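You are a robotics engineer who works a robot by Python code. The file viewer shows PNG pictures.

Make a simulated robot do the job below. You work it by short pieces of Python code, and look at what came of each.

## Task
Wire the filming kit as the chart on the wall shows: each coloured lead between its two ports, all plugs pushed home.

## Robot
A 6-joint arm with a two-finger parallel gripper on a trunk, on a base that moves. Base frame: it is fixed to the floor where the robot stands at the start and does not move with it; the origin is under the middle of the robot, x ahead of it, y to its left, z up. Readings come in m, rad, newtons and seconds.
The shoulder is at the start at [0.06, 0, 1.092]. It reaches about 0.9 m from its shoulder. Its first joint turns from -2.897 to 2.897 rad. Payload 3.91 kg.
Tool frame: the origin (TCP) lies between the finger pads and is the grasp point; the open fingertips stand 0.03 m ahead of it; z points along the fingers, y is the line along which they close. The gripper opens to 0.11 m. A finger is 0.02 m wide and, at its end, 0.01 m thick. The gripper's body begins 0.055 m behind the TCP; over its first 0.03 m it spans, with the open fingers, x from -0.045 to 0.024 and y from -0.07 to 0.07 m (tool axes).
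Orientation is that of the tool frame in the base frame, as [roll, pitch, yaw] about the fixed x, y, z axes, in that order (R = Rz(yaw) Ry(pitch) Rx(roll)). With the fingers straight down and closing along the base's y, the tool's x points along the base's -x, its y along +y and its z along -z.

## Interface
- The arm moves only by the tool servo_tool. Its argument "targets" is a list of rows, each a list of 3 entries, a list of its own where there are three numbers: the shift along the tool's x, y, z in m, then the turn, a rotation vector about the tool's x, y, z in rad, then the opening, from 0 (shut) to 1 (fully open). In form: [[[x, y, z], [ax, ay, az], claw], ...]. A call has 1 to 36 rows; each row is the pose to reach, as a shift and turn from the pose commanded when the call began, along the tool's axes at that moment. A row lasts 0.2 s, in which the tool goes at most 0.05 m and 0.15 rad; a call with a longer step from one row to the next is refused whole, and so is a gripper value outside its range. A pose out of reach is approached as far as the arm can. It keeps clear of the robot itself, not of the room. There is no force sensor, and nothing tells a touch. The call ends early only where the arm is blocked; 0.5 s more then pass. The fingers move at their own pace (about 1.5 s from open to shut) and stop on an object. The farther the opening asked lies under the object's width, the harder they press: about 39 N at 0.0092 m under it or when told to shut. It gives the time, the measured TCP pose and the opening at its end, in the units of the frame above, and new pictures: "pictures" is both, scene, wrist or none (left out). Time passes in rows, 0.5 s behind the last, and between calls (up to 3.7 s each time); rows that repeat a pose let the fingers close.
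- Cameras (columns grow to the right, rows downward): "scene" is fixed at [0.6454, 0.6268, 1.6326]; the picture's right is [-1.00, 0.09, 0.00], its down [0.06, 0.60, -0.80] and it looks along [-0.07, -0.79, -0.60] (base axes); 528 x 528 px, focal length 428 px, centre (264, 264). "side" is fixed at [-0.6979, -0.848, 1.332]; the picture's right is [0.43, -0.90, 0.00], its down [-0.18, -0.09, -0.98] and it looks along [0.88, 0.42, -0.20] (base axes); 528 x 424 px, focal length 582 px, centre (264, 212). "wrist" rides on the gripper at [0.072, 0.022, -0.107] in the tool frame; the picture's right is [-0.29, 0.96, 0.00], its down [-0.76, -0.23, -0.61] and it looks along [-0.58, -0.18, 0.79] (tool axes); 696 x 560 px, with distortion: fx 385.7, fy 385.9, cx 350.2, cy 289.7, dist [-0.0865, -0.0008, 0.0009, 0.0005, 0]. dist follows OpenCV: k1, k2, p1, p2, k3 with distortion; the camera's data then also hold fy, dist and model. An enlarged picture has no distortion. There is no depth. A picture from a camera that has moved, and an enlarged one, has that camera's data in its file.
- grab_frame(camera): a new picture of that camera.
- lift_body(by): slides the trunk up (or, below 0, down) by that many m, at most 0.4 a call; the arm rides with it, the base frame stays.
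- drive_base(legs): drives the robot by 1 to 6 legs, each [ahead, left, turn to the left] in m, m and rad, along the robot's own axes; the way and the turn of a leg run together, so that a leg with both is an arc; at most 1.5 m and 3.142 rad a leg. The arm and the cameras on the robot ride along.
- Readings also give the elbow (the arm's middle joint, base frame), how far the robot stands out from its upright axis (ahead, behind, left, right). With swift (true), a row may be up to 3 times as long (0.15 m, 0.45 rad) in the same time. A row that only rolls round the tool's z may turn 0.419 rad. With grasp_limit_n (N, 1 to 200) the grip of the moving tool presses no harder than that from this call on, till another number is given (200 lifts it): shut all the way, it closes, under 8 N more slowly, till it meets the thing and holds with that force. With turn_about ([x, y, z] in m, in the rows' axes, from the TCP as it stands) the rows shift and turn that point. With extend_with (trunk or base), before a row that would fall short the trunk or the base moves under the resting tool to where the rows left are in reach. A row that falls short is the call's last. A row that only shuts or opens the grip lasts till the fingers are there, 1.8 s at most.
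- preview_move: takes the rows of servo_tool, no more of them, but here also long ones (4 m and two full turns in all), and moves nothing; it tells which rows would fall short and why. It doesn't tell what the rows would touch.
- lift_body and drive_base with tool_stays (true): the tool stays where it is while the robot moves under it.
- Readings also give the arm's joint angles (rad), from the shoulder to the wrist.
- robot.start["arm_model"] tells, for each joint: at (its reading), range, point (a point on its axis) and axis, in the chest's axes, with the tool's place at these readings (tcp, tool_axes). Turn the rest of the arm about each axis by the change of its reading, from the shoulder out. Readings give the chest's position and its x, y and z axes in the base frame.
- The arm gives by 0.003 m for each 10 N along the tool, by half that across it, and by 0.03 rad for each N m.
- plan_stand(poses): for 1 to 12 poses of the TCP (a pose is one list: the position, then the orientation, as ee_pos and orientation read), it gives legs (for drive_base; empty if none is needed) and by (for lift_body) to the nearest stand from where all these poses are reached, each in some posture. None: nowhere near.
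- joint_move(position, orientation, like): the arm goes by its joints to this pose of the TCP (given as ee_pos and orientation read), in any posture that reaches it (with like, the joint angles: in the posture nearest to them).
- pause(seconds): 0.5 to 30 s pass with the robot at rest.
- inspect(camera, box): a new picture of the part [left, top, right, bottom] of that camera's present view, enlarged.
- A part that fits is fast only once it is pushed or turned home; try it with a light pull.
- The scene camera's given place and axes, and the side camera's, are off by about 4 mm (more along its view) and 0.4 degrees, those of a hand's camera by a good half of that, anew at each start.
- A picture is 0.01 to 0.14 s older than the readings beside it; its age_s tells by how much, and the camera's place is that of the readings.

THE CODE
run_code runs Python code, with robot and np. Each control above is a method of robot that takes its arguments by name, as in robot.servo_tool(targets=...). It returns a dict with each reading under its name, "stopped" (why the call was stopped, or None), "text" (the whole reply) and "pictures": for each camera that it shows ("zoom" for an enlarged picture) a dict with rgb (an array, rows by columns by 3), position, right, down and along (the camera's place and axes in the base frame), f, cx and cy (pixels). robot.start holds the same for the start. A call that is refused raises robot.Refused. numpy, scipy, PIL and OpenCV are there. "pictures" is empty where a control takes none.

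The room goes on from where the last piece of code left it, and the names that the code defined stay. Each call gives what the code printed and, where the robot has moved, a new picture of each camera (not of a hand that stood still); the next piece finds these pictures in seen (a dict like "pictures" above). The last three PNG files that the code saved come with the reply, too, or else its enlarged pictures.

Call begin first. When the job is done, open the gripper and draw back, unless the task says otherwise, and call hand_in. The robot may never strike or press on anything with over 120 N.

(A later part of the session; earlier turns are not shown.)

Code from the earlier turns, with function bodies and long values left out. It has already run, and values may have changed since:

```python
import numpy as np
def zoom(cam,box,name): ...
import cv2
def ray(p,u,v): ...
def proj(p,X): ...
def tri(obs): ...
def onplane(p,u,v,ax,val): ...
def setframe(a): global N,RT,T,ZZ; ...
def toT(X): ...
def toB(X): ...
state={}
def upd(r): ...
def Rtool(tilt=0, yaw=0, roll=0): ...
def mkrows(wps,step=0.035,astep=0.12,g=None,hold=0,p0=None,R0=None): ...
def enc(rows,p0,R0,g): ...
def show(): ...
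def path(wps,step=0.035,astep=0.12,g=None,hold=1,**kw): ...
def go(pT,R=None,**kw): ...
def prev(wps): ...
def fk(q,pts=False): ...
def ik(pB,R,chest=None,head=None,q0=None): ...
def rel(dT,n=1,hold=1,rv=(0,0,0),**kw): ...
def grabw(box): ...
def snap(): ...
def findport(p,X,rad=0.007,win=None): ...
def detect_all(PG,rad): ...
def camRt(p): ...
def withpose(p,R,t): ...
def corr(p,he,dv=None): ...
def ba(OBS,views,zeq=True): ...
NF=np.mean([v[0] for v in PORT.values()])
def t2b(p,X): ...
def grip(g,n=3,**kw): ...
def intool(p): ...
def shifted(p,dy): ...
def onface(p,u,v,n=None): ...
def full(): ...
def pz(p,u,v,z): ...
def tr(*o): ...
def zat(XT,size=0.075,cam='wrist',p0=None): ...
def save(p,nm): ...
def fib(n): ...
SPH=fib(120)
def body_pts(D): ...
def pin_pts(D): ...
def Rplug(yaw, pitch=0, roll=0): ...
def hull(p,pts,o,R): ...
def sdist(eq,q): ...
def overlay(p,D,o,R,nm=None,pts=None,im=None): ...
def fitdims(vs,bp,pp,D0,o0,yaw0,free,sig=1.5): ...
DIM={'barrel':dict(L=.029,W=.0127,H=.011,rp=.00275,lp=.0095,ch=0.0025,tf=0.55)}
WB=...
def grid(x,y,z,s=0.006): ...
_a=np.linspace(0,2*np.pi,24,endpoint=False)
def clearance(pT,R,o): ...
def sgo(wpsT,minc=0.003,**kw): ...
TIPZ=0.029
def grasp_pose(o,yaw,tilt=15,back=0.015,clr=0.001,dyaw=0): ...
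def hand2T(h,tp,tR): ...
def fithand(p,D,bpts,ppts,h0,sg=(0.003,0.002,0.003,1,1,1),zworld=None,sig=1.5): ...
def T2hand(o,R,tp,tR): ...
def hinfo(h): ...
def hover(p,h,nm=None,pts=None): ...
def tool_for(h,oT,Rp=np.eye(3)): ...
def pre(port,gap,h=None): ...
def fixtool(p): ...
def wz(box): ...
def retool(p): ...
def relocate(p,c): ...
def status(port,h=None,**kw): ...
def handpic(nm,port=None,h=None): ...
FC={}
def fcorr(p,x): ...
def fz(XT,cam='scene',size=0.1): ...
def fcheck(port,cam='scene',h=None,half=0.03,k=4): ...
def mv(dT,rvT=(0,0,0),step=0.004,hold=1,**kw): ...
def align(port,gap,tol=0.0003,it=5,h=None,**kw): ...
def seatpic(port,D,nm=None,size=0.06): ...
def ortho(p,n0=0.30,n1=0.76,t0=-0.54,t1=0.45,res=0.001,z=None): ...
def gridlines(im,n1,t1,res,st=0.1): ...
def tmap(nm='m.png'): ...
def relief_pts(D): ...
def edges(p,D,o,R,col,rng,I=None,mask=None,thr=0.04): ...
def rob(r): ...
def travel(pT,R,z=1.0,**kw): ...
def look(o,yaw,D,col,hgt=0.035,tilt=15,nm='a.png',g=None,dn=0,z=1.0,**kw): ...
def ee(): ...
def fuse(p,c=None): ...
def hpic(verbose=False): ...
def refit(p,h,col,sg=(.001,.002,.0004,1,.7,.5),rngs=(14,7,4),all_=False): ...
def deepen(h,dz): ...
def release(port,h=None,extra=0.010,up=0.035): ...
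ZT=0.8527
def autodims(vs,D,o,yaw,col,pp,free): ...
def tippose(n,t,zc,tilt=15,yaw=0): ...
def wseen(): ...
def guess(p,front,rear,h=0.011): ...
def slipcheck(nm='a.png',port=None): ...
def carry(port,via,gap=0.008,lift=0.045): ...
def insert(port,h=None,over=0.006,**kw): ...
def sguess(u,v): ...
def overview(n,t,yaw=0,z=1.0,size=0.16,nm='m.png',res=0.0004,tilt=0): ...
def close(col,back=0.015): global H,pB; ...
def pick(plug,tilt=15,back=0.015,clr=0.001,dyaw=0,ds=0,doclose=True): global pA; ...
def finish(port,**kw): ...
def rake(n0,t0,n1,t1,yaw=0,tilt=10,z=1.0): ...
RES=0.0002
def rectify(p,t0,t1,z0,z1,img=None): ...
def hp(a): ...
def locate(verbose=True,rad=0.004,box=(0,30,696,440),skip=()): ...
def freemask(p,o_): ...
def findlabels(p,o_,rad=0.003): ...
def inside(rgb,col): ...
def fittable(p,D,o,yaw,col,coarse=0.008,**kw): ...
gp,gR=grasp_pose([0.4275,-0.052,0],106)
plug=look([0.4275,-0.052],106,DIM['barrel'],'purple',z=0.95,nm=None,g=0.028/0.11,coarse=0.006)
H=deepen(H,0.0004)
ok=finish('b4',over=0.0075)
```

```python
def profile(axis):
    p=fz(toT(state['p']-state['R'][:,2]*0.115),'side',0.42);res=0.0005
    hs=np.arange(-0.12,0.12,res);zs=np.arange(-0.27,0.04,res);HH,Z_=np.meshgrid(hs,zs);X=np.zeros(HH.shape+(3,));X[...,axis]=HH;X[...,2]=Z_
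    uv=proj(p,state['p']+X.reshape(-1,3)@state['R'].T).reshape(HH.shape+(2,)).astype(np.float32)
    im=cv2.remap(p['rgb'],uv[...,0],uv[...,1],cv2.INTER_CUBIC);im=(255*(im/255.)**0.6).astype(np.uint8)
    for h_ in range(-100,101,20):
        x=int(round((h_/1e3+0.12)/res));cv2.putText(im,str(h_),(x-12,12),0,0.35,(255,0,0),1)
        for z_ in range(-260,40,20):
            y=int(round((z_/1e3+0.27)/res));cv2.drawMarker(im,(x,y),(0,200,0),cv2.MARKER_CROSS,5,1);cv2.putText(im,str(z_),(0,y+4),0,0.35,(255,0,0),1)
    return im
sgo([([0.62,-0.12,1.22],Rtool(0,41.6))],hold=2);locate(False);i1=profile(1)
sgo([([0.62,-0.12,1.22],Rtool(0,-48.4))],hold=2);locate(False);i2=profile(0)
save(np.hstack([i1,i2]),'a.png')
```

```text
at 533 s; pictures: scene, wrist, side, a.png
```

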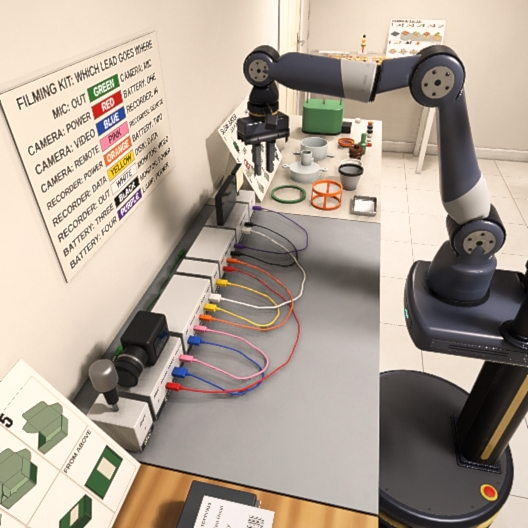

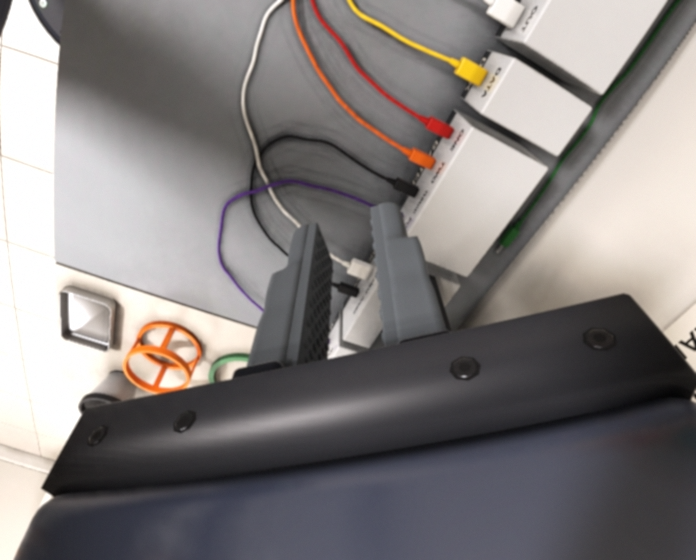

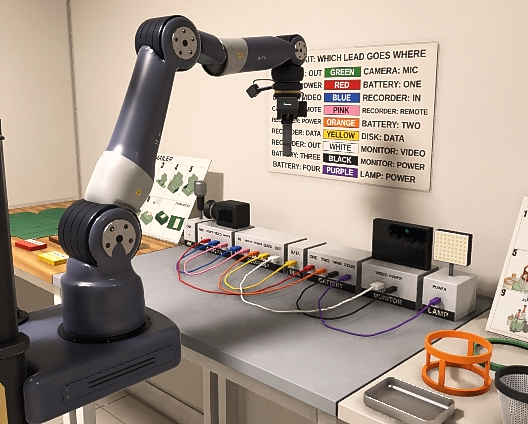

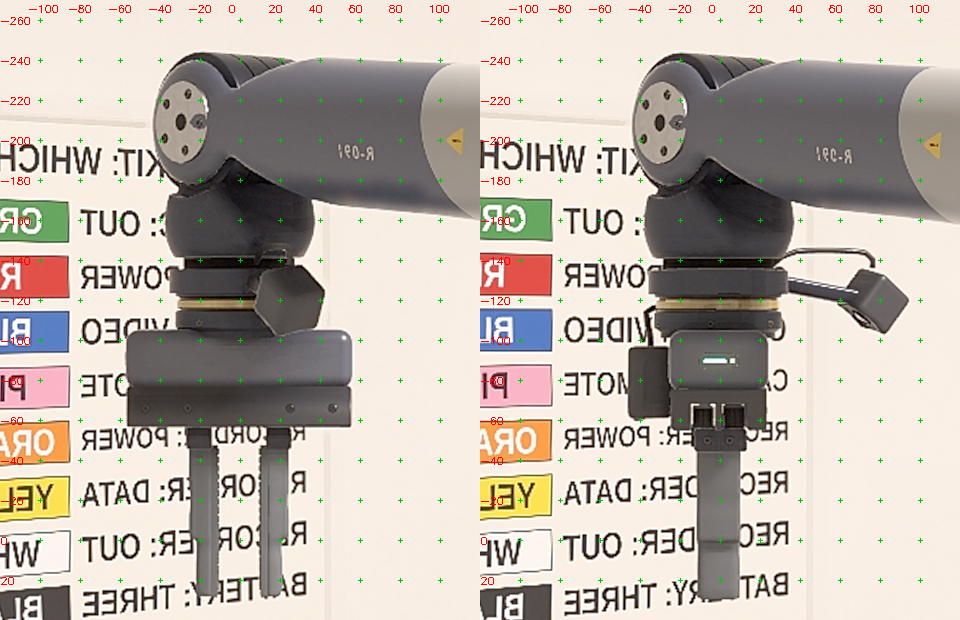

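```python
sgo([([0.60,-0.25,1.22],Rtool(10,0))],hold=2)
def fbox(cam,box): return fcorr(robot.inspect(camera=cam,box=box)['pictures']['zoom'],FC[cam])
cS=fbox('scene',[30,225,118,313]);cD=fbox('side',[245,135,333,206]);cS2=fbox('scene',[385,250,495,360]);cD2=fbox('side',[90,290,210,386])
save(np.hstack([cS['rgb'][:424],cD['rgb']]),'a.png');save(np.hstack([cS2['rgb'][50:474],cD2['rgb']]),'b.png')
```

```text
at 535 s; pictures: scene, wrist, side, a.png, b.png
```

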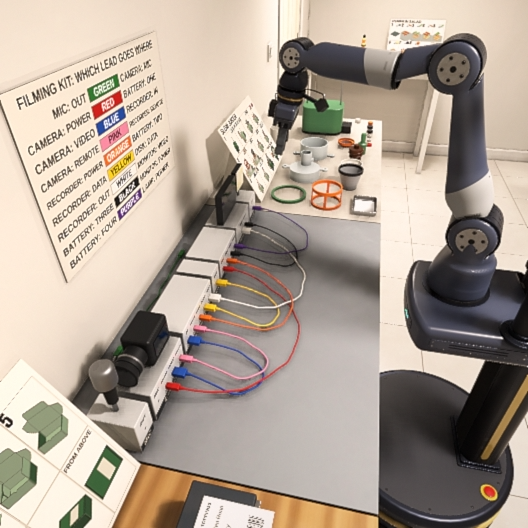

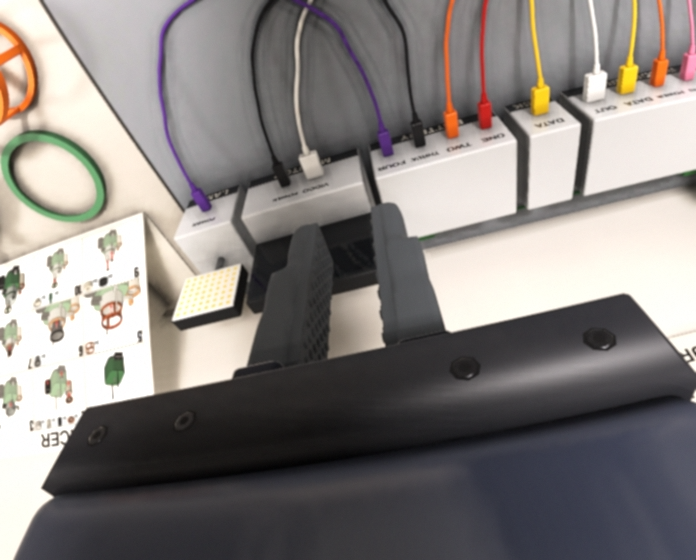

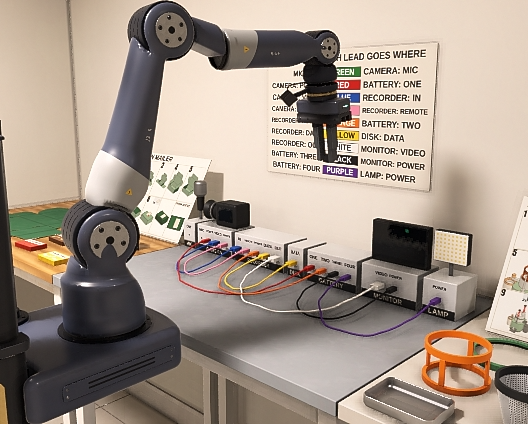

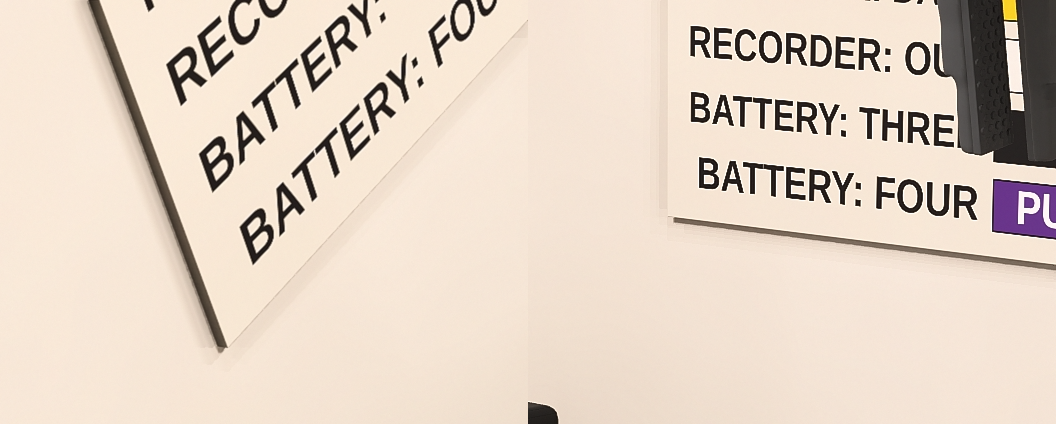

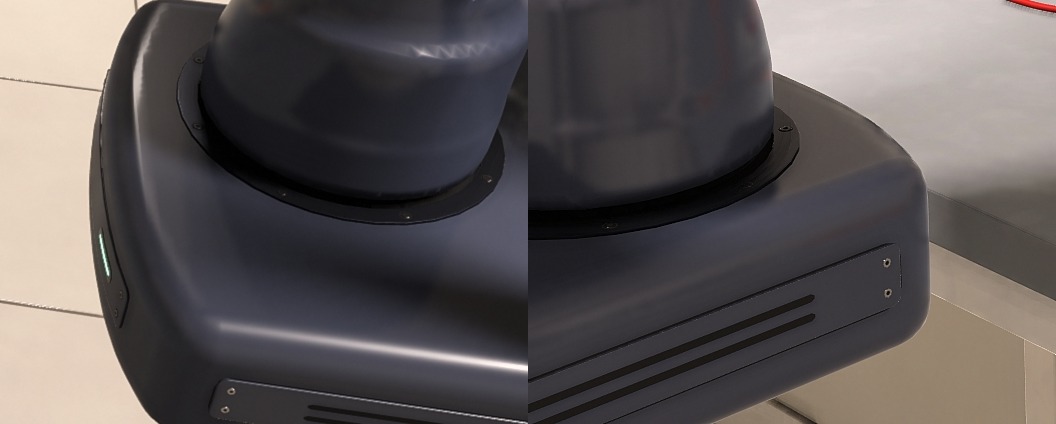

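```python
X,e=tri([(cS,227,347),(cD,667-528,216)]);print('chart corner',toT(X),e)
def ont(p,u,v,t_):
    o,d=ray(p,u,v);return toT(o+d*(t_-o@T)/(d@T))
print('chart back',ont(cS,218,348,toT(X)[1]))
cb=toT(state['r']['chest position']);print(cb)
print('chest front at centre',ont(cS2,89,180+50,cb[1]),ont(cS2,90,215+50,cb[1]),'led',ont(cS2,104,255+50,cb[1]))
Sc=fcorr(seen['scene'],FC['scene']);print('table edge',pz(Sc,379.5,300,ZT),pz(Sc,379,480,ZT))
print('side of chest',ont(cD2,928-528,200,cb[1]-0.105),ont(cD2,928-528,320,cb[1]-0.105),ont(cD2,905-528,350,cb[1]-0.105))
# box height from the side camera
pS=fz([NF,0.0,0.93],'side',0.2);im=rectify(pS,-0.09,0.03,0.90,0.96)
save(np.clip(im,0,255).astype(np.uint8),'a.png')
print([ (round(0.96-i*RES,4),int(im[i,130:170].mean()),int(im[i,260:300].mean())) for i in range(60,130,5)])
```

```text
chart corner [0.9402 0.2433 1.0929] [0.0001, 0.0001]
chart back [0.9439 0.2433 1.092 ]
[ 0.0612 -0.129   1.0918]
chest front at centre [ 0.2379 -0.129   0.8605] [ 0.2325 -0.129   0.8348] led [ 0.2193 -0.129   0.806 ]
table edge [ 0.3001 -0.1158  0.8527] [0.2977 0.3809 0.8527]
side of chest [ 0.211  -0.234   0.9076] [ 0.2092 -0.234   0.8555] [ 0.1971 -0.234   0.8466]
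[(0.948, 222, 221), (0.947, 222, 219), (0.946, 222, 209), (0.945, 221, 184), (0.944, 221, 149), (0.943, 221, 111), (0.942, 221, 82), (0.941, 220, 70), (0.94, 220, 111), (0.939, 219, 153), (0.938, 229, 203), (0.937, 232, 232), (0.936, 230, 233), (0.935, 220, 214)]
at 535 s; pictures: a.png
```

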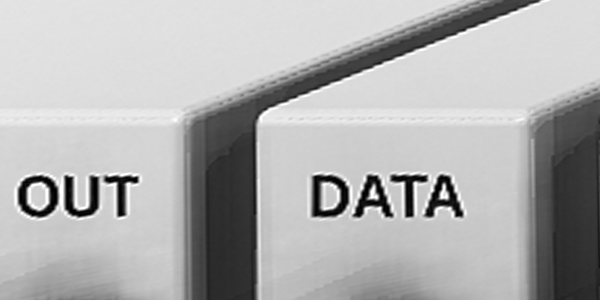

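```python
WB['wall']=([.943,-2,0],[2,2,3]);WB['chart']=([.939,-.33,1.09],[2,.25,1.47]);WB['boxes']=([.7389,-.50,.85],[.8395,.43,.9385])
FIX={'housing':np.vstack([grid((-.024,.024),(-.055,.055),(-.105,-.056),0.008),grid((-.045,-.024),(-.03,.03),(-.098,-.06),0.008)]),'camera':np.array([.082,.025,-.117])+0.023*SPH,
     'wrist':np.vstack([np.stack([.038*np.cos(_a),.038*np.sin(_a),np.full(24,z)],1) for z in np.arange(-.18,-.10,.015)]+[np.array([0,0,-.205])+0.05*SPH])}
def lowpose(n,t,yaw,tilt,zc=0.0003,xo=0.0):
    R=Rtool(tilt,yaw);Rl=RT.T@R;p=np.array([n,t,0.])-Rl@[xo,0,TIPZ];p[2]=ZT+zc+0.01*np.sin(np.radians(abs(tilt)))-Rl[2,2]*TIPZ;return p,R
for n_ in (0.903,0.895):
  for yaw in (-20,-30,-40,-50,-60):
    row=[]
    for tilt in (6,9,12,15,18,22):
        p,R=lowpose(n_,-0.14,yaw,tilt,xo=0.005);c=[x for x in clearance(p,R,0.04) if x[2]!='table'][0];w=(p-RT.T@R[:,2]*0.205)[0]
        row.append('%d:%.0f%s/%.3f'%(tilt,c[0]*1e3,c[1][0]+c[2][0],w))
    print(n_,yaw,'  '.join(row))
save(np.zeros((8,8,3),np.uint8),'a.png')
```

```text
0.903 -20 6:-8hw/0.885  9:-4hw/0.873  12:1hw/0.862  15:5hb/0.851  18:1hb/0.840  22:-4hb/0.825
0.903 -30 6:-10hw/0.886  9:-6hw/0.876  12:-1hw/0.865  15:1hb/0.855  18:-2hb/0.844  22:-7hb/0.831
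0.903 -40 6:-11hw/0.888  9:-7hw/0.879  12:-4hw/0.869  15:-3hb/0.860  18:-6hb/0.851  22:-10hb/0.839
0.903 -50 6:-15hw/0.890  9:-12hw/0.883  12:-9hw/0.875  15:-6hw/0.867  18:-7hb/0.860  22:-10hb/0.850
0.903 -60 6:-18hw/0.893  9:-15hw/0.887  12:-13hw/0.881  15:-11hw/0.875  18:-8hw/0.869  22:-9hb/0.861
0.895 -20 6:-0hw/0.877  9:4hw/0.865  12:3hb/0.854  15:-1hb/0.843  18:-5hb/0.832  22:-10hb/0.817
0.895 -30 6:-2hw/0.878  9:0hb/0.868  12:-3hb/0.857  15:-7hb/0.847  18:-9hb/0.836  22:-12hb/0.823
0.895 -40 6:-3hw/0.880  9:-4hb/0.871  12:-5hb/0.861  15:-7hb/0.852  18:-9hb/0.843  22:-12hb/0.831
0.895 -50 6:-7hw/0.882  9:-4hw/0.875  12:-5hb/0.867  15:-7hb/0.859  18:-9hb/0.852  22:-12hb/0.842
0.895 -60 6:-10hw/0.885  9:-7hw/0.879  12:-5hb/0.873  15:-7hb/0.867  18:-9hb/0.861  22:-12hb/0.853
at 535 s; pictures: a.png
```

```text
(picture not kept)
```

```python
r=upd(robot.lift_body(by=0.055));print(r['chest position'],r['trunk travel left (down, up)'])
cb=toT(r['chest position'])
pD=fbox('side',[0,250,230,424]);im=pD['rgb'].copy()
# draw the table-top height in the plane of the chest's right side
for z_,col in [(ZT,(255,0,0)),(ZT+0.03,(255,255,0))]:
    uv=proj(pD,np.array([toB([n_,cb[1]-0.105,z_]) for n_ in (0.0,0.30)]));cv2.line(im,tuple(uv[0].astype(int)),tuple(uv[1].astype(int)),col,1)
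for n_ in (0.1,0.15,0.2,0.25):
    uv=proj(pD,toB([n_,cb[1]-0.105,ZT]));cv2.circle(im,tuple(uv.astype(int)),3,(0,255,0),-1)
save(im,'a.png')
Sd=fcorr(seen['side'],FC['side'])
for u,v in [(210,390),(325,415),(88,415)]: print(onface(Sd,u,v,0.34),onface(Sd,u,v,0.9))
W0=robot.start['pictures']['wrist']
print('legs',[toT(onplane(W0,u,v,2,0)) for u,v in [(283,97),(311,97),(590,112)]])
```

```text
[0.0184, -0.1419, 1.1454] [-0.587, 0.003]
[ 0.34   -0.1596  0.7225] [0.9    0.5    0.2565]
[ 0.34   -0.4633  0.7898] [ 0.9    -0.0359  0.3752]
[0.34   0.3706 0.4466] [ 0.9     1.4353 -0.2302]
legs [array([ 0.3471, -0.5686,  0.    ]), array([ 0.3461, -0.4823,  0.    ]), array([0.3469, 0.4109, 0.    ])]
at 536 s; pictures: scene, wrist, side, a.png
```

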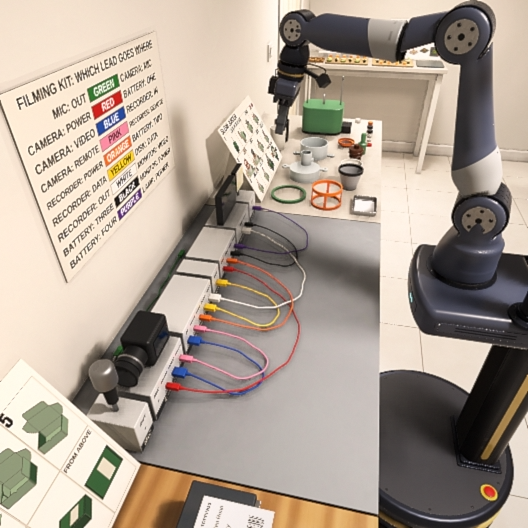

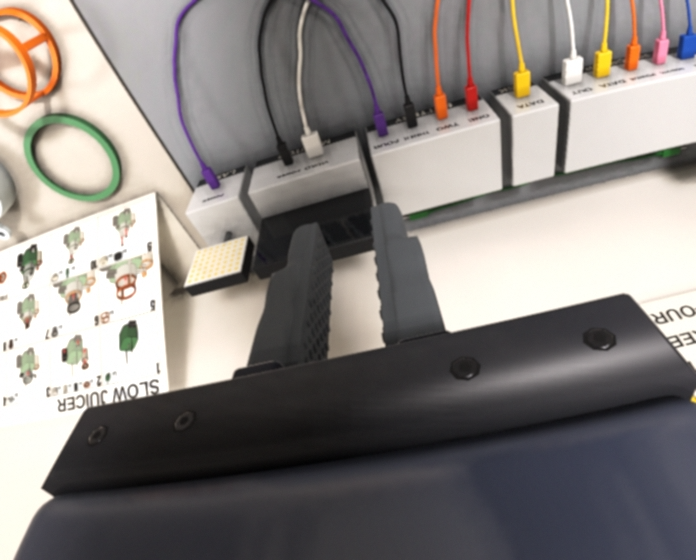

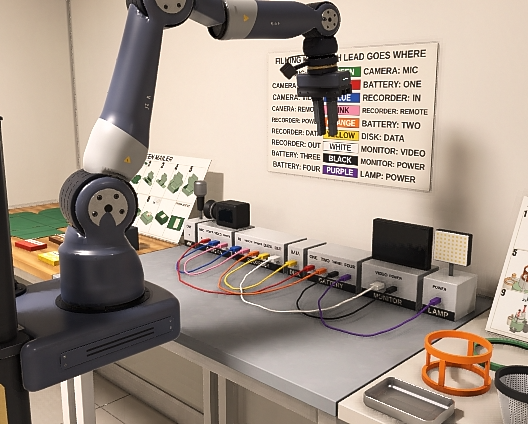

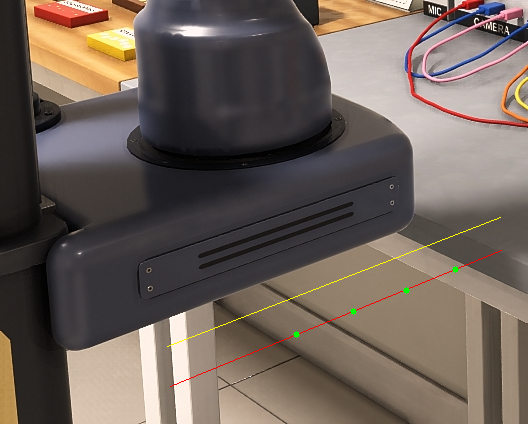

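```python
r=upd(robot.drive_base(legs=[[0.08,0,0]]));print(r['text']);print(toT(r['chest position']))
grip(0.0,3)
sgo([([0.70,-0.14,1.15],Rtool(12)),([0.86,-0.16,1.06],Rtool(12))],hold=2);show();print(state['r']['chest position'])
p=relocate(zat([0.903,-0.19,ZT+.005],0.12),locate());state['pic']=p
plug=fittable(p,DIM['jack'],[0.903,-0.212],-90,'green',coarse=0.01,nm='a.png')
```

```text
time_s: 537.8
ee_pos: [0.5731, -0.4512, 1.2737]
orientation: [3.139, 0.168, 2.822]
opening: 0.0201
joint angles: [0.271, 0.431, 0.0, 1.087, 0.047, 1.461, -0.267]
elbow: [0.2558, -0.2574, 1.4891]
trunk travel left (down, up): [-0.586, 0.004]
robot x, y, heading: [0.0979, -0.1709, -0.317]
stands out: [0.575, 0.296, 0.296, 0.296]
chest position: [0.0971, -0.1665, 1.1466]
chest axes: [[0.951, -0.3093, -0.0009], [0.3093, 0.951, -0.0002], [0.0009, -0.0001, 1.0]]
[ 0.1447 -0.1274  1.1466]
t=541.8 T [ 0.8588 -0.1599  1.0605] zax [ 0.2065 -0.0011 -0.9784] xax [-0.9784 -0.0022 -0.2065] open 0.0 q [0.061, 1.005, 0.0, 0.791, 0.014, 1.136, -0.059]
[0.0974, -0.1664, 1.1466]
marks [] res None dv [-0.3     0.4708 -0.573 ]
green o [ 0.9039 -0.2139  0.8583] yaw -90.0  n 48 med res 0.73 mean -0.71
at 542 s; pictures: scene, wrist, side, a.png
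```

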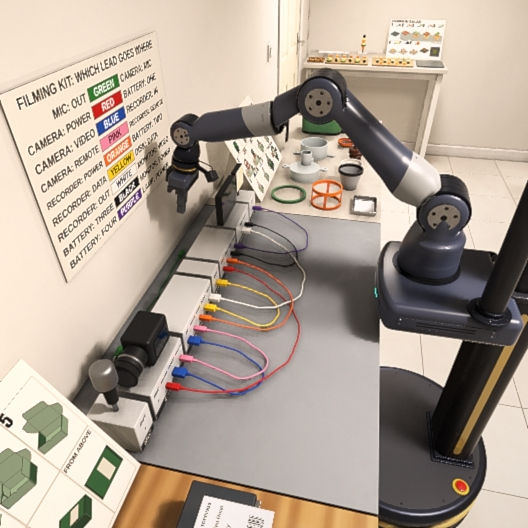

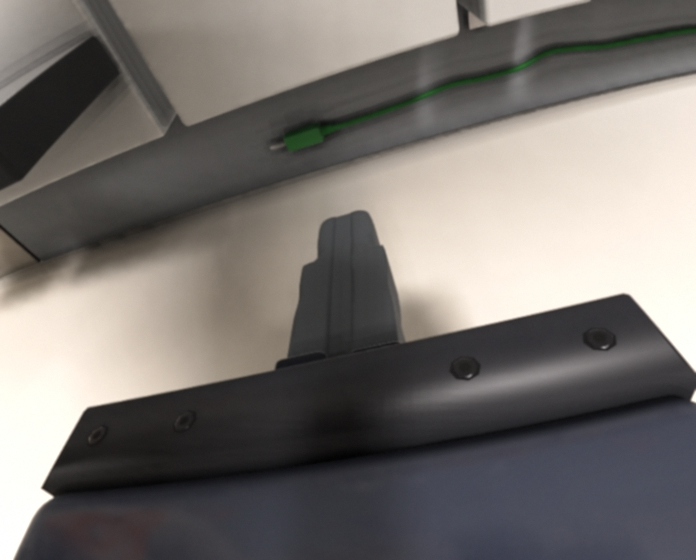

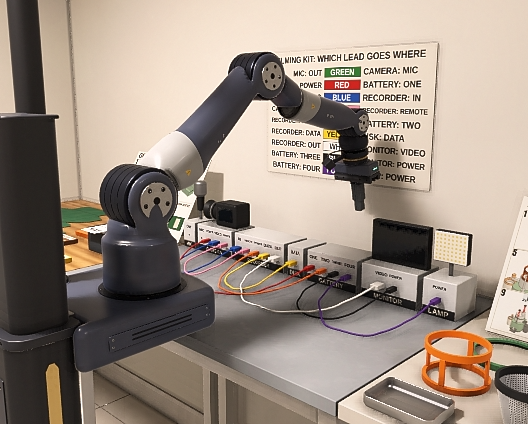

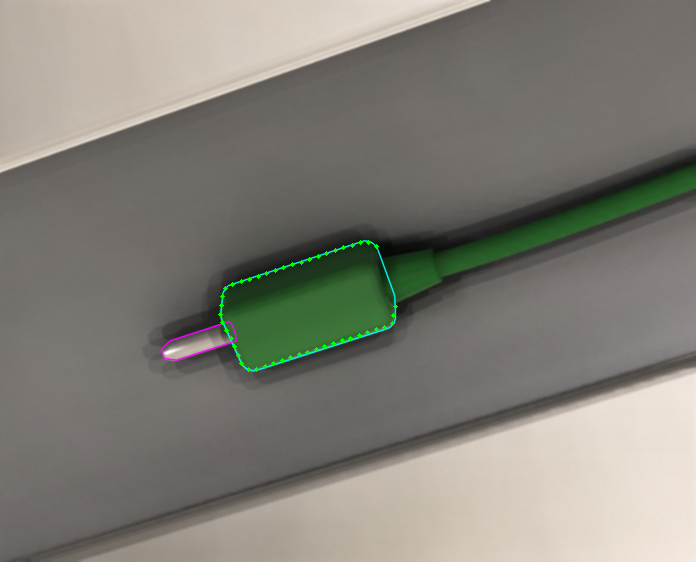

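```python
print('box back',pz(p,240,88,0.9375),'table back',pz(p,350,458,ZT),'wall foot',pz(p,350,472,ZT),'cable',pz(p,520,243,ZT+.003))
a,R=lowpose(0.9185,-0.160,0,16,zc=0.001);print(clearance(a,R,0))
sgo([(a+[-0.01,0,0.11],R),(a+[0,0,0.06],R)],step=0.015,hold=2);locate(False)
sgo([(a+[0,0,0.02],R)],step=0.008,hold=2);locate(False);show();print(clearance(toT(state['p']),state['R'],0))
p=relocate(zat([0.91,-0.17,ZT+.005],0.10),state['loc']);im=p['rgb'].copy()
uv=proj(p,np.array([toB([0.9185+a_*0.0096,-0.16+b_*0.01,ZT]) for a_,b_ in [(-1,-1),(-1,1),(1,1),(1,-1)]]));cv2.polylines(im,[uv.astype(np.int32)],True,(255,255,0),1);save(im,'a.png')
save(fz([0.9,-0.16,0.93],'scene',0.25),'b.png')
```

```text
box back [ 0.8388 -0.1802  0.9375] table back [ 0.9387 -0.2038  0.8527] wall foot [ 0.9417 -0.2049  0.8527] cable [ 0.906  -0.1587  0.8557]
[(0.0, 'fingers', 'table'), (0.0058, 'housing', 'wall'), (0.0128, 'camera', 'boxes')]
t=545.8 T [ 0.9106 -0.1599  0.905 ] zax [ 0.2798 -0.0005 -0.9601] xax [-0.9601 -0.0007 -0.2798] open 0.0 q [0.056, 1.347, 0.0, 0.604, 0.019, 0.908, -0.061]
[(0.006, 'housing', 'wall'), (0.0144, 'fingers', 'wall'), (0.0207, 'fingers', 'table')]
at 546 s; pictures: scene, wrist, side, a.png, b.png
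```

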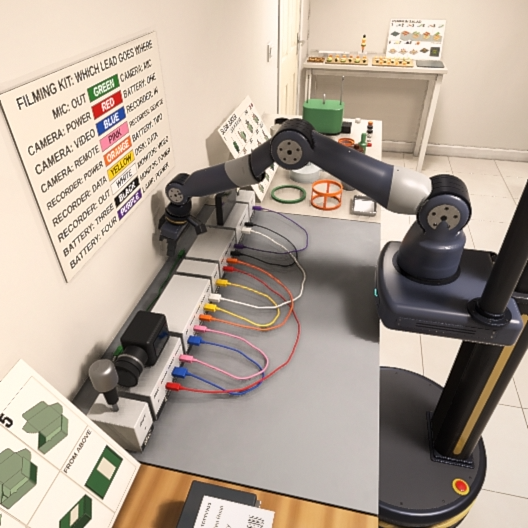

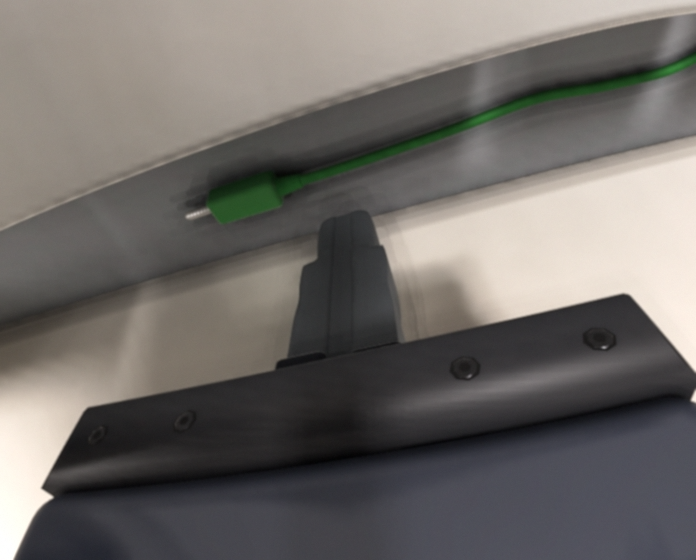

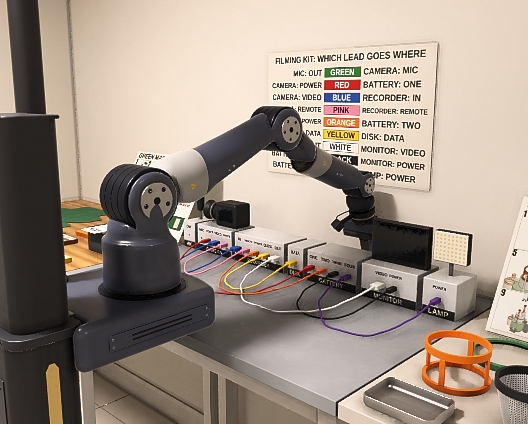

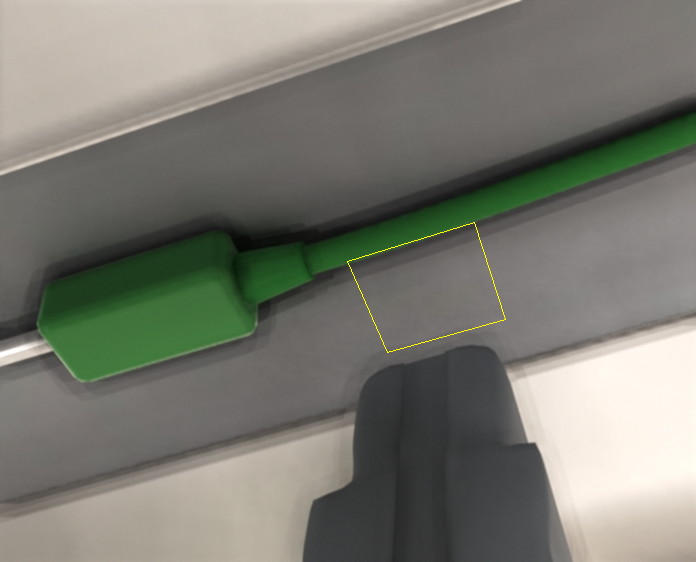

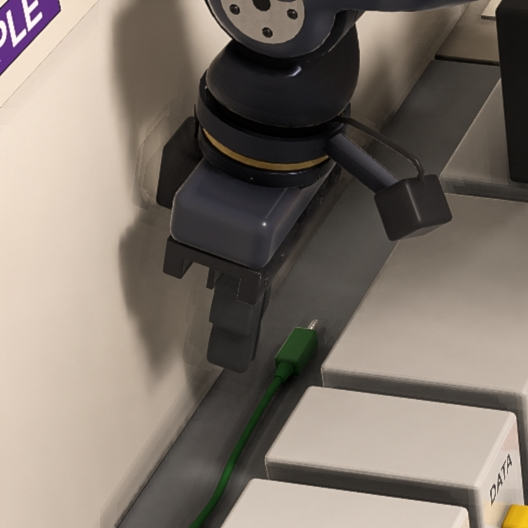

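```python
a,R=lowpose(0.9203,-0.160,0,17,zc=0.001)
sgo([(a+[0,0,0.012],R),(a,R)],step=0.005,hold=2);locate(False);show()
w=[lowpose(n_,-0.160,0,tl,zc=0.001) for n_,tl in [(0.906,12.5),(0.895,9),(0.885,6)]]
print([clearance(*x,0)[1] for x in w])
sgo(w,step=0.004,astep=0.03,hold=2);locate(False);show()
b,R=lowpose(0.891,-0.160,0,7,zc=0.004)
sgo([(b,R),(b+[0,0,0.05],R),(b+[-0.012,-0.01,0.125],R)],step=0.012,hold=2)
p=relocate(zat([0.875,-0.19,ZT+.005],0.12),locate(False));state['pic']=p;save(p,'a.png')
```

```text
t=547.3 T [ 0.9112 -0.1591  0.8833] zax [ 0.286   0.0025 -0.9582] xax [-0.9582  0.0009 -0.286 ] open 0.0 q [0.056, 1.386, 0.0, 0.597, 0.023, 0.869, -0.063]
[(0.0123, 'housing', 'wall'), (0.0175, 'housing', 'wall'), (0.0127, 'housing', 'boxes')]
t=549.6 T [ 0.8837 -0.161   0.8837] zax [ 0.1096 -0.0058 -0.994 ] xax [-0.994  -0.0026 -0.1096] open 0.0 q [0.056, 1.401, 0.0, 0.538, 0.0, 1.093, -0.051]
at 553 s; pictures: scene, wrist, side, a.png
```

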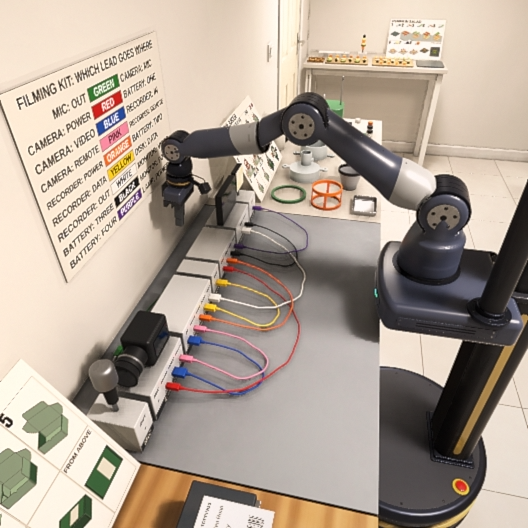

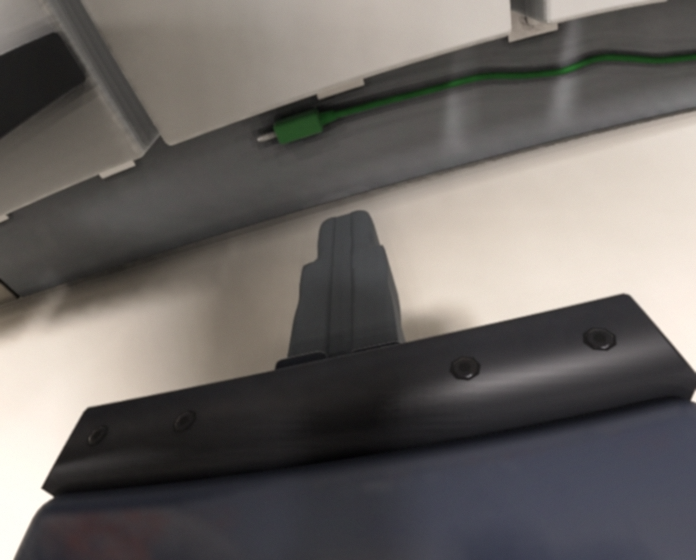

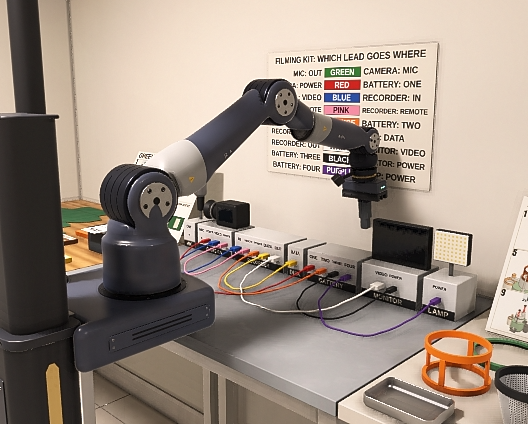

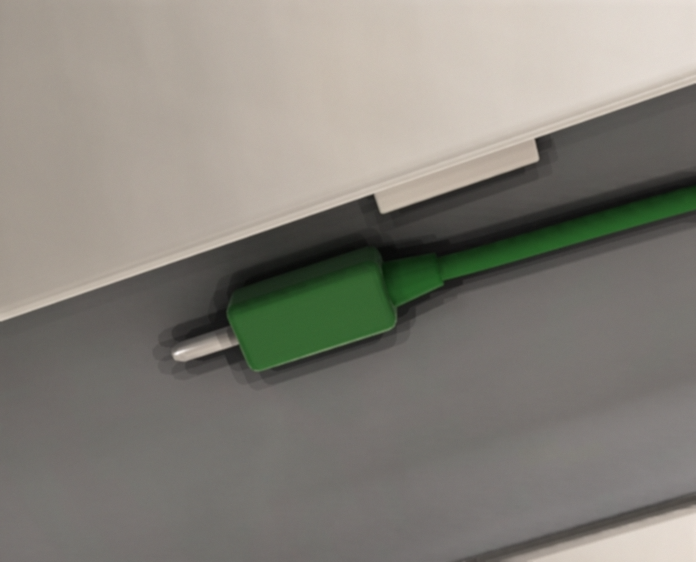

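```python
DIM['jackg']=dict(DIM['jack']);DIM['jackg'].update(L=.030,W=.013,H=.011,r=.002,lp=.014)
o,yw=guess(p,(240,335),(388,295));plug=fittable(p,DIM['jackg'],o,yw,'green',coarse=0.005,nm=None)
print('tab',pz(p,381,213,ZT+.002),pz(p,539,160,ZT+.002))
gp,gR=grasp_pose(plug['o'],plug['yaw'],0,0.015,0.0045);print(gp,clearance(gp,gR,0.024),ik(toB(gp),gR))
sgo([([0.868,gp[1],1.01],gR),(gp+[0,0,0.05],gR)],step=0.015,astep=0.1,hold=2,g=0.024/0.11);locate(False);show()
p=relocate(zat(plug['o']+[0,0.012,0],0.085),state['loc']);plug=fittable(p,DIM['jackg'],plug['o'],plug['yaw'],'green',coarse=0.004,nm='a.png')
```

```text
guess [ 0.8745 -0.2126  0.8637] -92.80186634028625 0.02869917755135897
green o [ 0.8758 -0.2139  0.8582] yaw -89.7  n 47 med res 0.53 mean -0.46
tab [ 0.8649 -0.1815  0.8547] [ 0.865  -0.1517  0.8547]
[ 0.8757 -0.1989  0.8862] [(0.0035, 'fingers', 'table'), (0.0037, 'housing', 'boxes'), (0.0082, 'fingers', 'boxes')] (array([0.1141, 1.4651, 0.    , 0.3844, 0.0009, 1.2906, 1.4577]), np.float64(1.6437743321199697e-10))
t=557.5 T [ 0.8746 -0.1978  0.9382] zax [-0.0007  0.0039 -1.    ] xax [-0.0019  1.      0.0039] open 0.024 q [0.113, 1.377, 0.0, 0.412, 0.003, 1.353, 1.463]
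green o [ 0.8742 -0.2145  0.8582] yaw -90.2  n 69 med res 0.19 mean 0.01
at 558 s; pictures: scene, wrist, side, a.png
```

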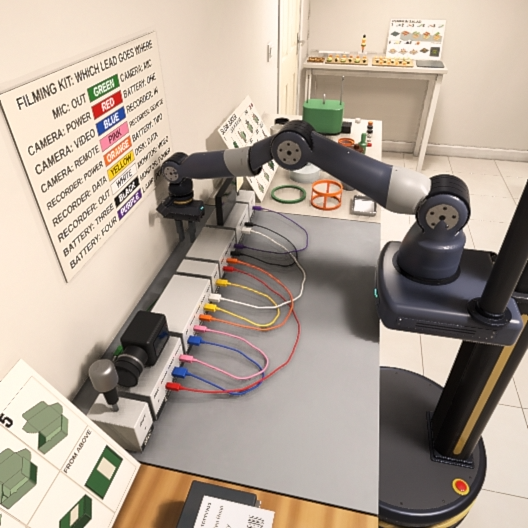

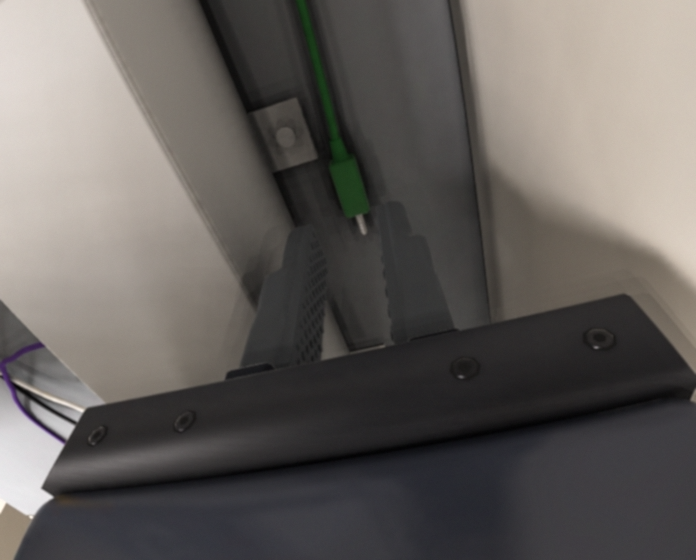

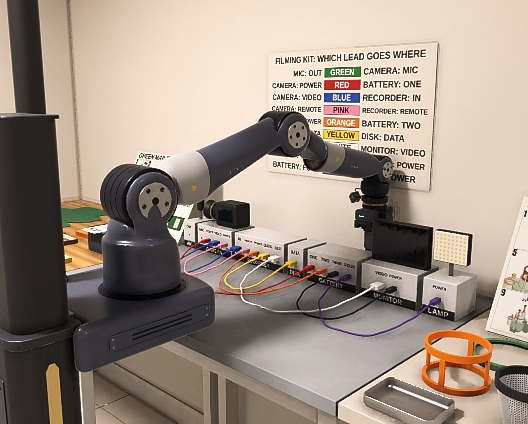

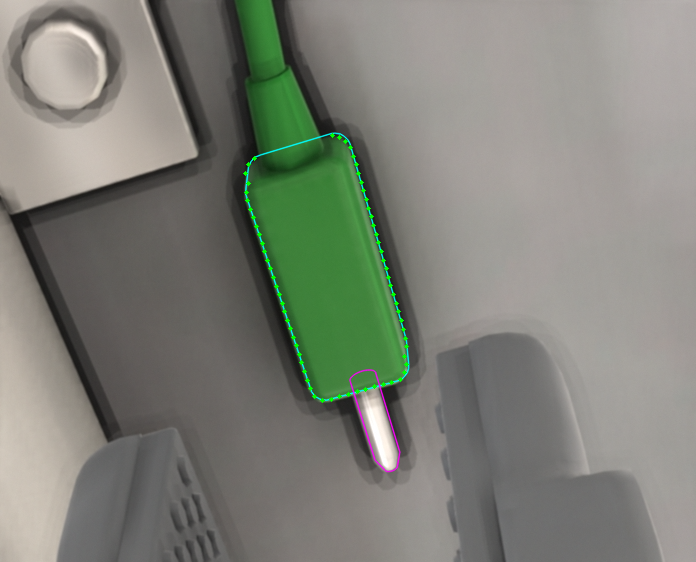

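```python
gp,gR=grasp_pose(plug['o'],plug['yaw'],0,0.0155,0.004);gp[0]+=0.0008
sgo([(gp+[0,0,0.012],gR)],step=0.008,hold=2,minc=0.002);locate(False)
sgo([(gp,gR)],step=0.004,hold=2,minc=0.002);pA=hpic();show();print(clearance(toT(state['p']),state['R'],0.024))
pl=fittable(pA,plug['D'],plug['o'],plug['yaw'],'green',coarse=0.003)
hA=T2hand(pl['o'],pl['R'],pA['tp'],pA['tR']);hA['D']=plug['D'];hinfo(hA);state['hA']=hA
im=close('green');save(np.hstack([pl['im'][:500,130:520],im[:500,130:520]]),'b.png')
```

```text
t=560.4 T [ 0.8739 -0.1998  0.886 ] zax [-0.0037 -0.0027 -1.    ] xax [ 0.0038  1.     -0.0027] open 0.024 q [0.113, 1.461, 0.0, 0.398, -0.002, 1.283, 1.47]
[(0.0032, 'fingers', 'table'), (0.0036, 'housing', 'boxes'), (0.0063, 'fingers', 'boxes')]
green o [ 0.8747 -0.2157  0.8582] yaw -90.1  n 87 med res 0.38 mean 0.00
hand o [-15.7973   1.0002  27.8288] tilt 0.15 yaw 0.13 roll -0.21
opening 0.0117
hand o [-15.5961   0.1677  27.565 ] tilt 0.21 yaw -0.17 roll -0.02
at 562 s; pictures: scene, wrist, side, b.png
```

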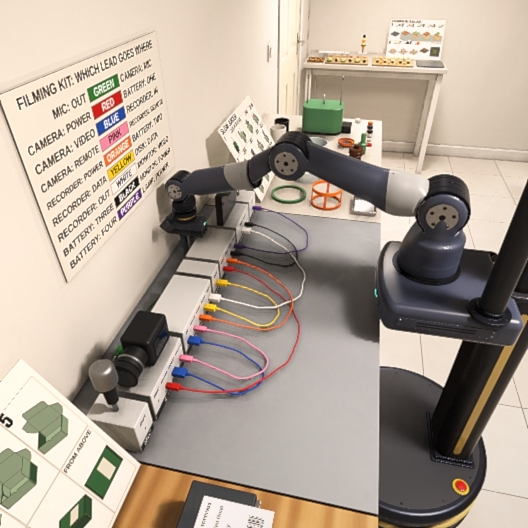

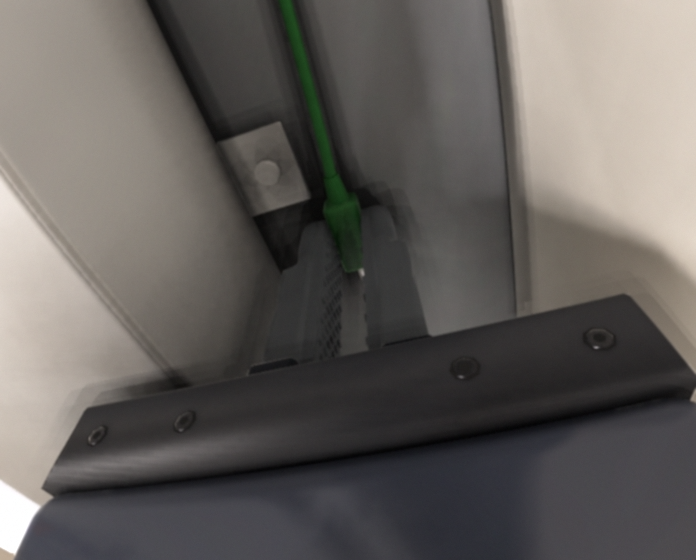

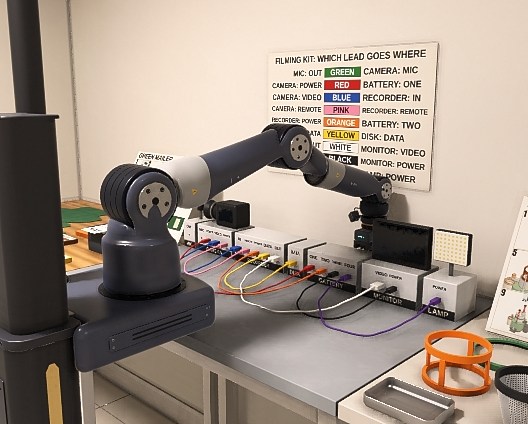

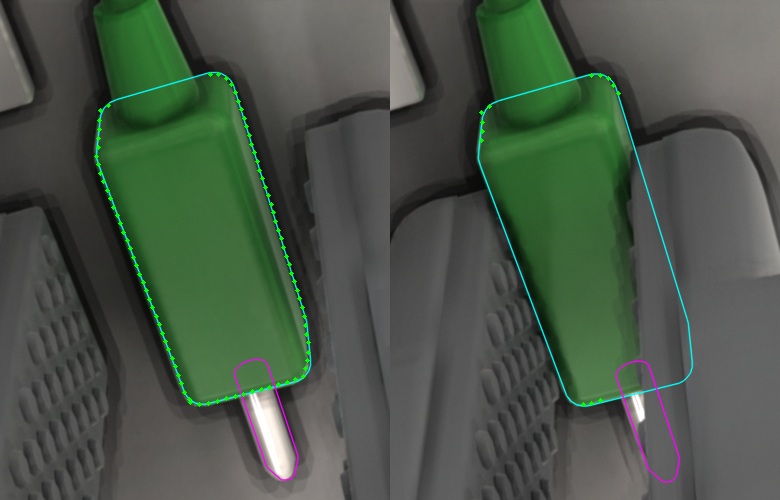

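```python
wp=[([0.875,-0.2,1.03],state['R']),([0.868,-0.13,1.12],Rtool(15,-60)),([0.872,-0.06,1.25],Rtool(40,-25)),([0.868,-0.02,1.39],Rtool(60,0))]
for p_,R_ in wp: print(ik(toB(p_),R_),clearance(p_,R_,0.012)[0])
sgo(wp[:1],step=0.012,hold=1);show()
sgo(wp[1:3],step=0.012,astep=0.08,hold=2);show()
save(fz([0.88,-0.0,1.0],'scene',0.6),'a.png')
```

```text
(array([ 0.1155,  1.2653,  0.    ,  0.3571, -0.0007,  1.5146,  1.4675]), np.float64(4.1526995223736214e-10)) (0.009, 'housing', 'chart')
(array([-0.0602,  1.0498,  0.    ,  0.5309, -0.2358,  1.445 ,  1.13  ]), np.float64(2.148935711017326e-11)) (0.019, 'housing', 'chart')
(array([-0.2136,  0.7396,  0.    ,  0.8202, -0.4705,  1.0447,  0.7832]), np.float64(2.0339589003726775e-11)) (0.0358, 'fingers', 'chart')
(array([-0.2101,  0.531 ,  0.    ,  0.894 , -0.2929,  0.6993,  0.3365]), np.float64(1.353406607640385e-11)) (0.04, 'fingers', 'chart')
t=564.8 T [ 0.8753 -0.1996  1.0302] zax [ 0.0046 -0.     -1.    ] xax [0.0069 1.     0.    ] open 0.0117 q [0.115, 1.265, 0.0, 0.36, 0.0, 1.51, 1.468]
t=569.9 T [ 0.8713 -0.0598  1.2478] zax [ 0.5789 -0.2666 -0.7706] xax [-0.6976  0.3274 -0.6373] open 0.0117 q [-0.215, 0.744, 0.0, 0.817, -0.464, 1.045, 0.784]
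at 570 s; pictures: scene, wrist, side, a.png
```

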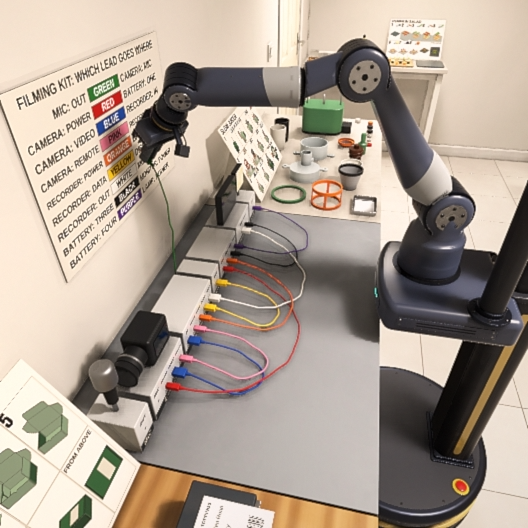

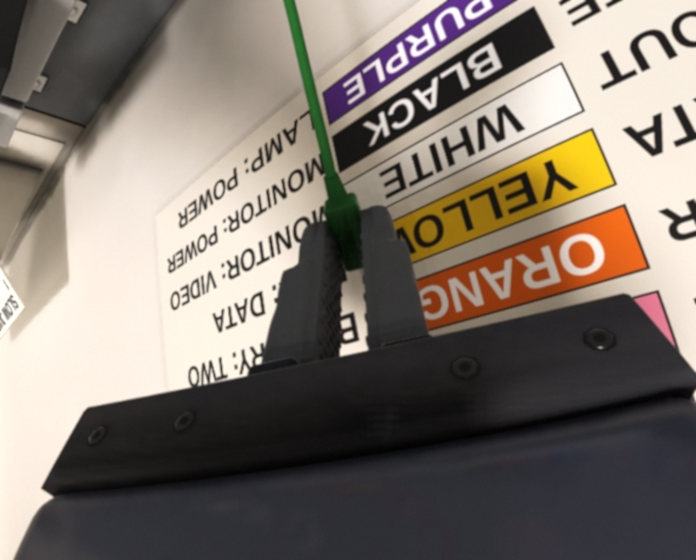

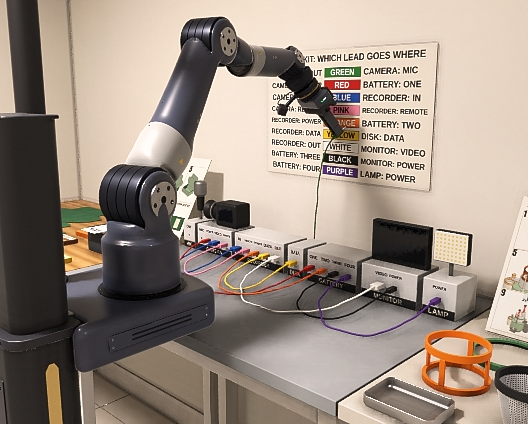

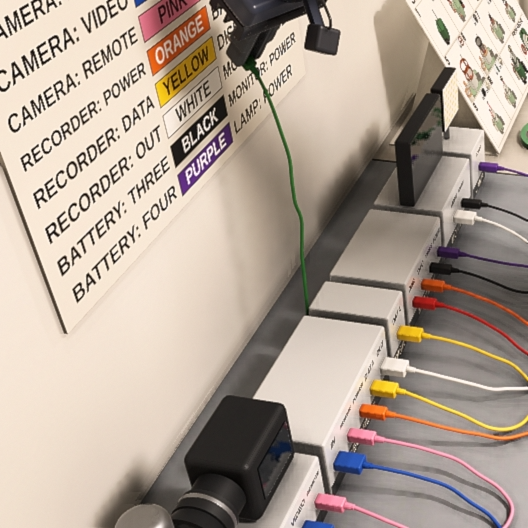

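```python
sgo([([0.88,0.02,1.31],Rtool(55,-10)),([0.878,0.05,1.42],Rtool(70,0))],step=0.01,astep=0.08,hold=5);show()
save(fz([0.88,0.04,1.05],'scene',0.6),'a.png')
```

```text
t=576.3 T [0.8783 0.0511 1.4198] zax [ 0.9401 -0.0032 -0.3408] xax [-0.3408 -0.0052 -0.9401] open 0.0117 q [-0.351, 0.585, 0.0, 0.824, -0.606, 0.621, 0.635]
at 576 s; pictures: scene, wrist, side, a.png
```

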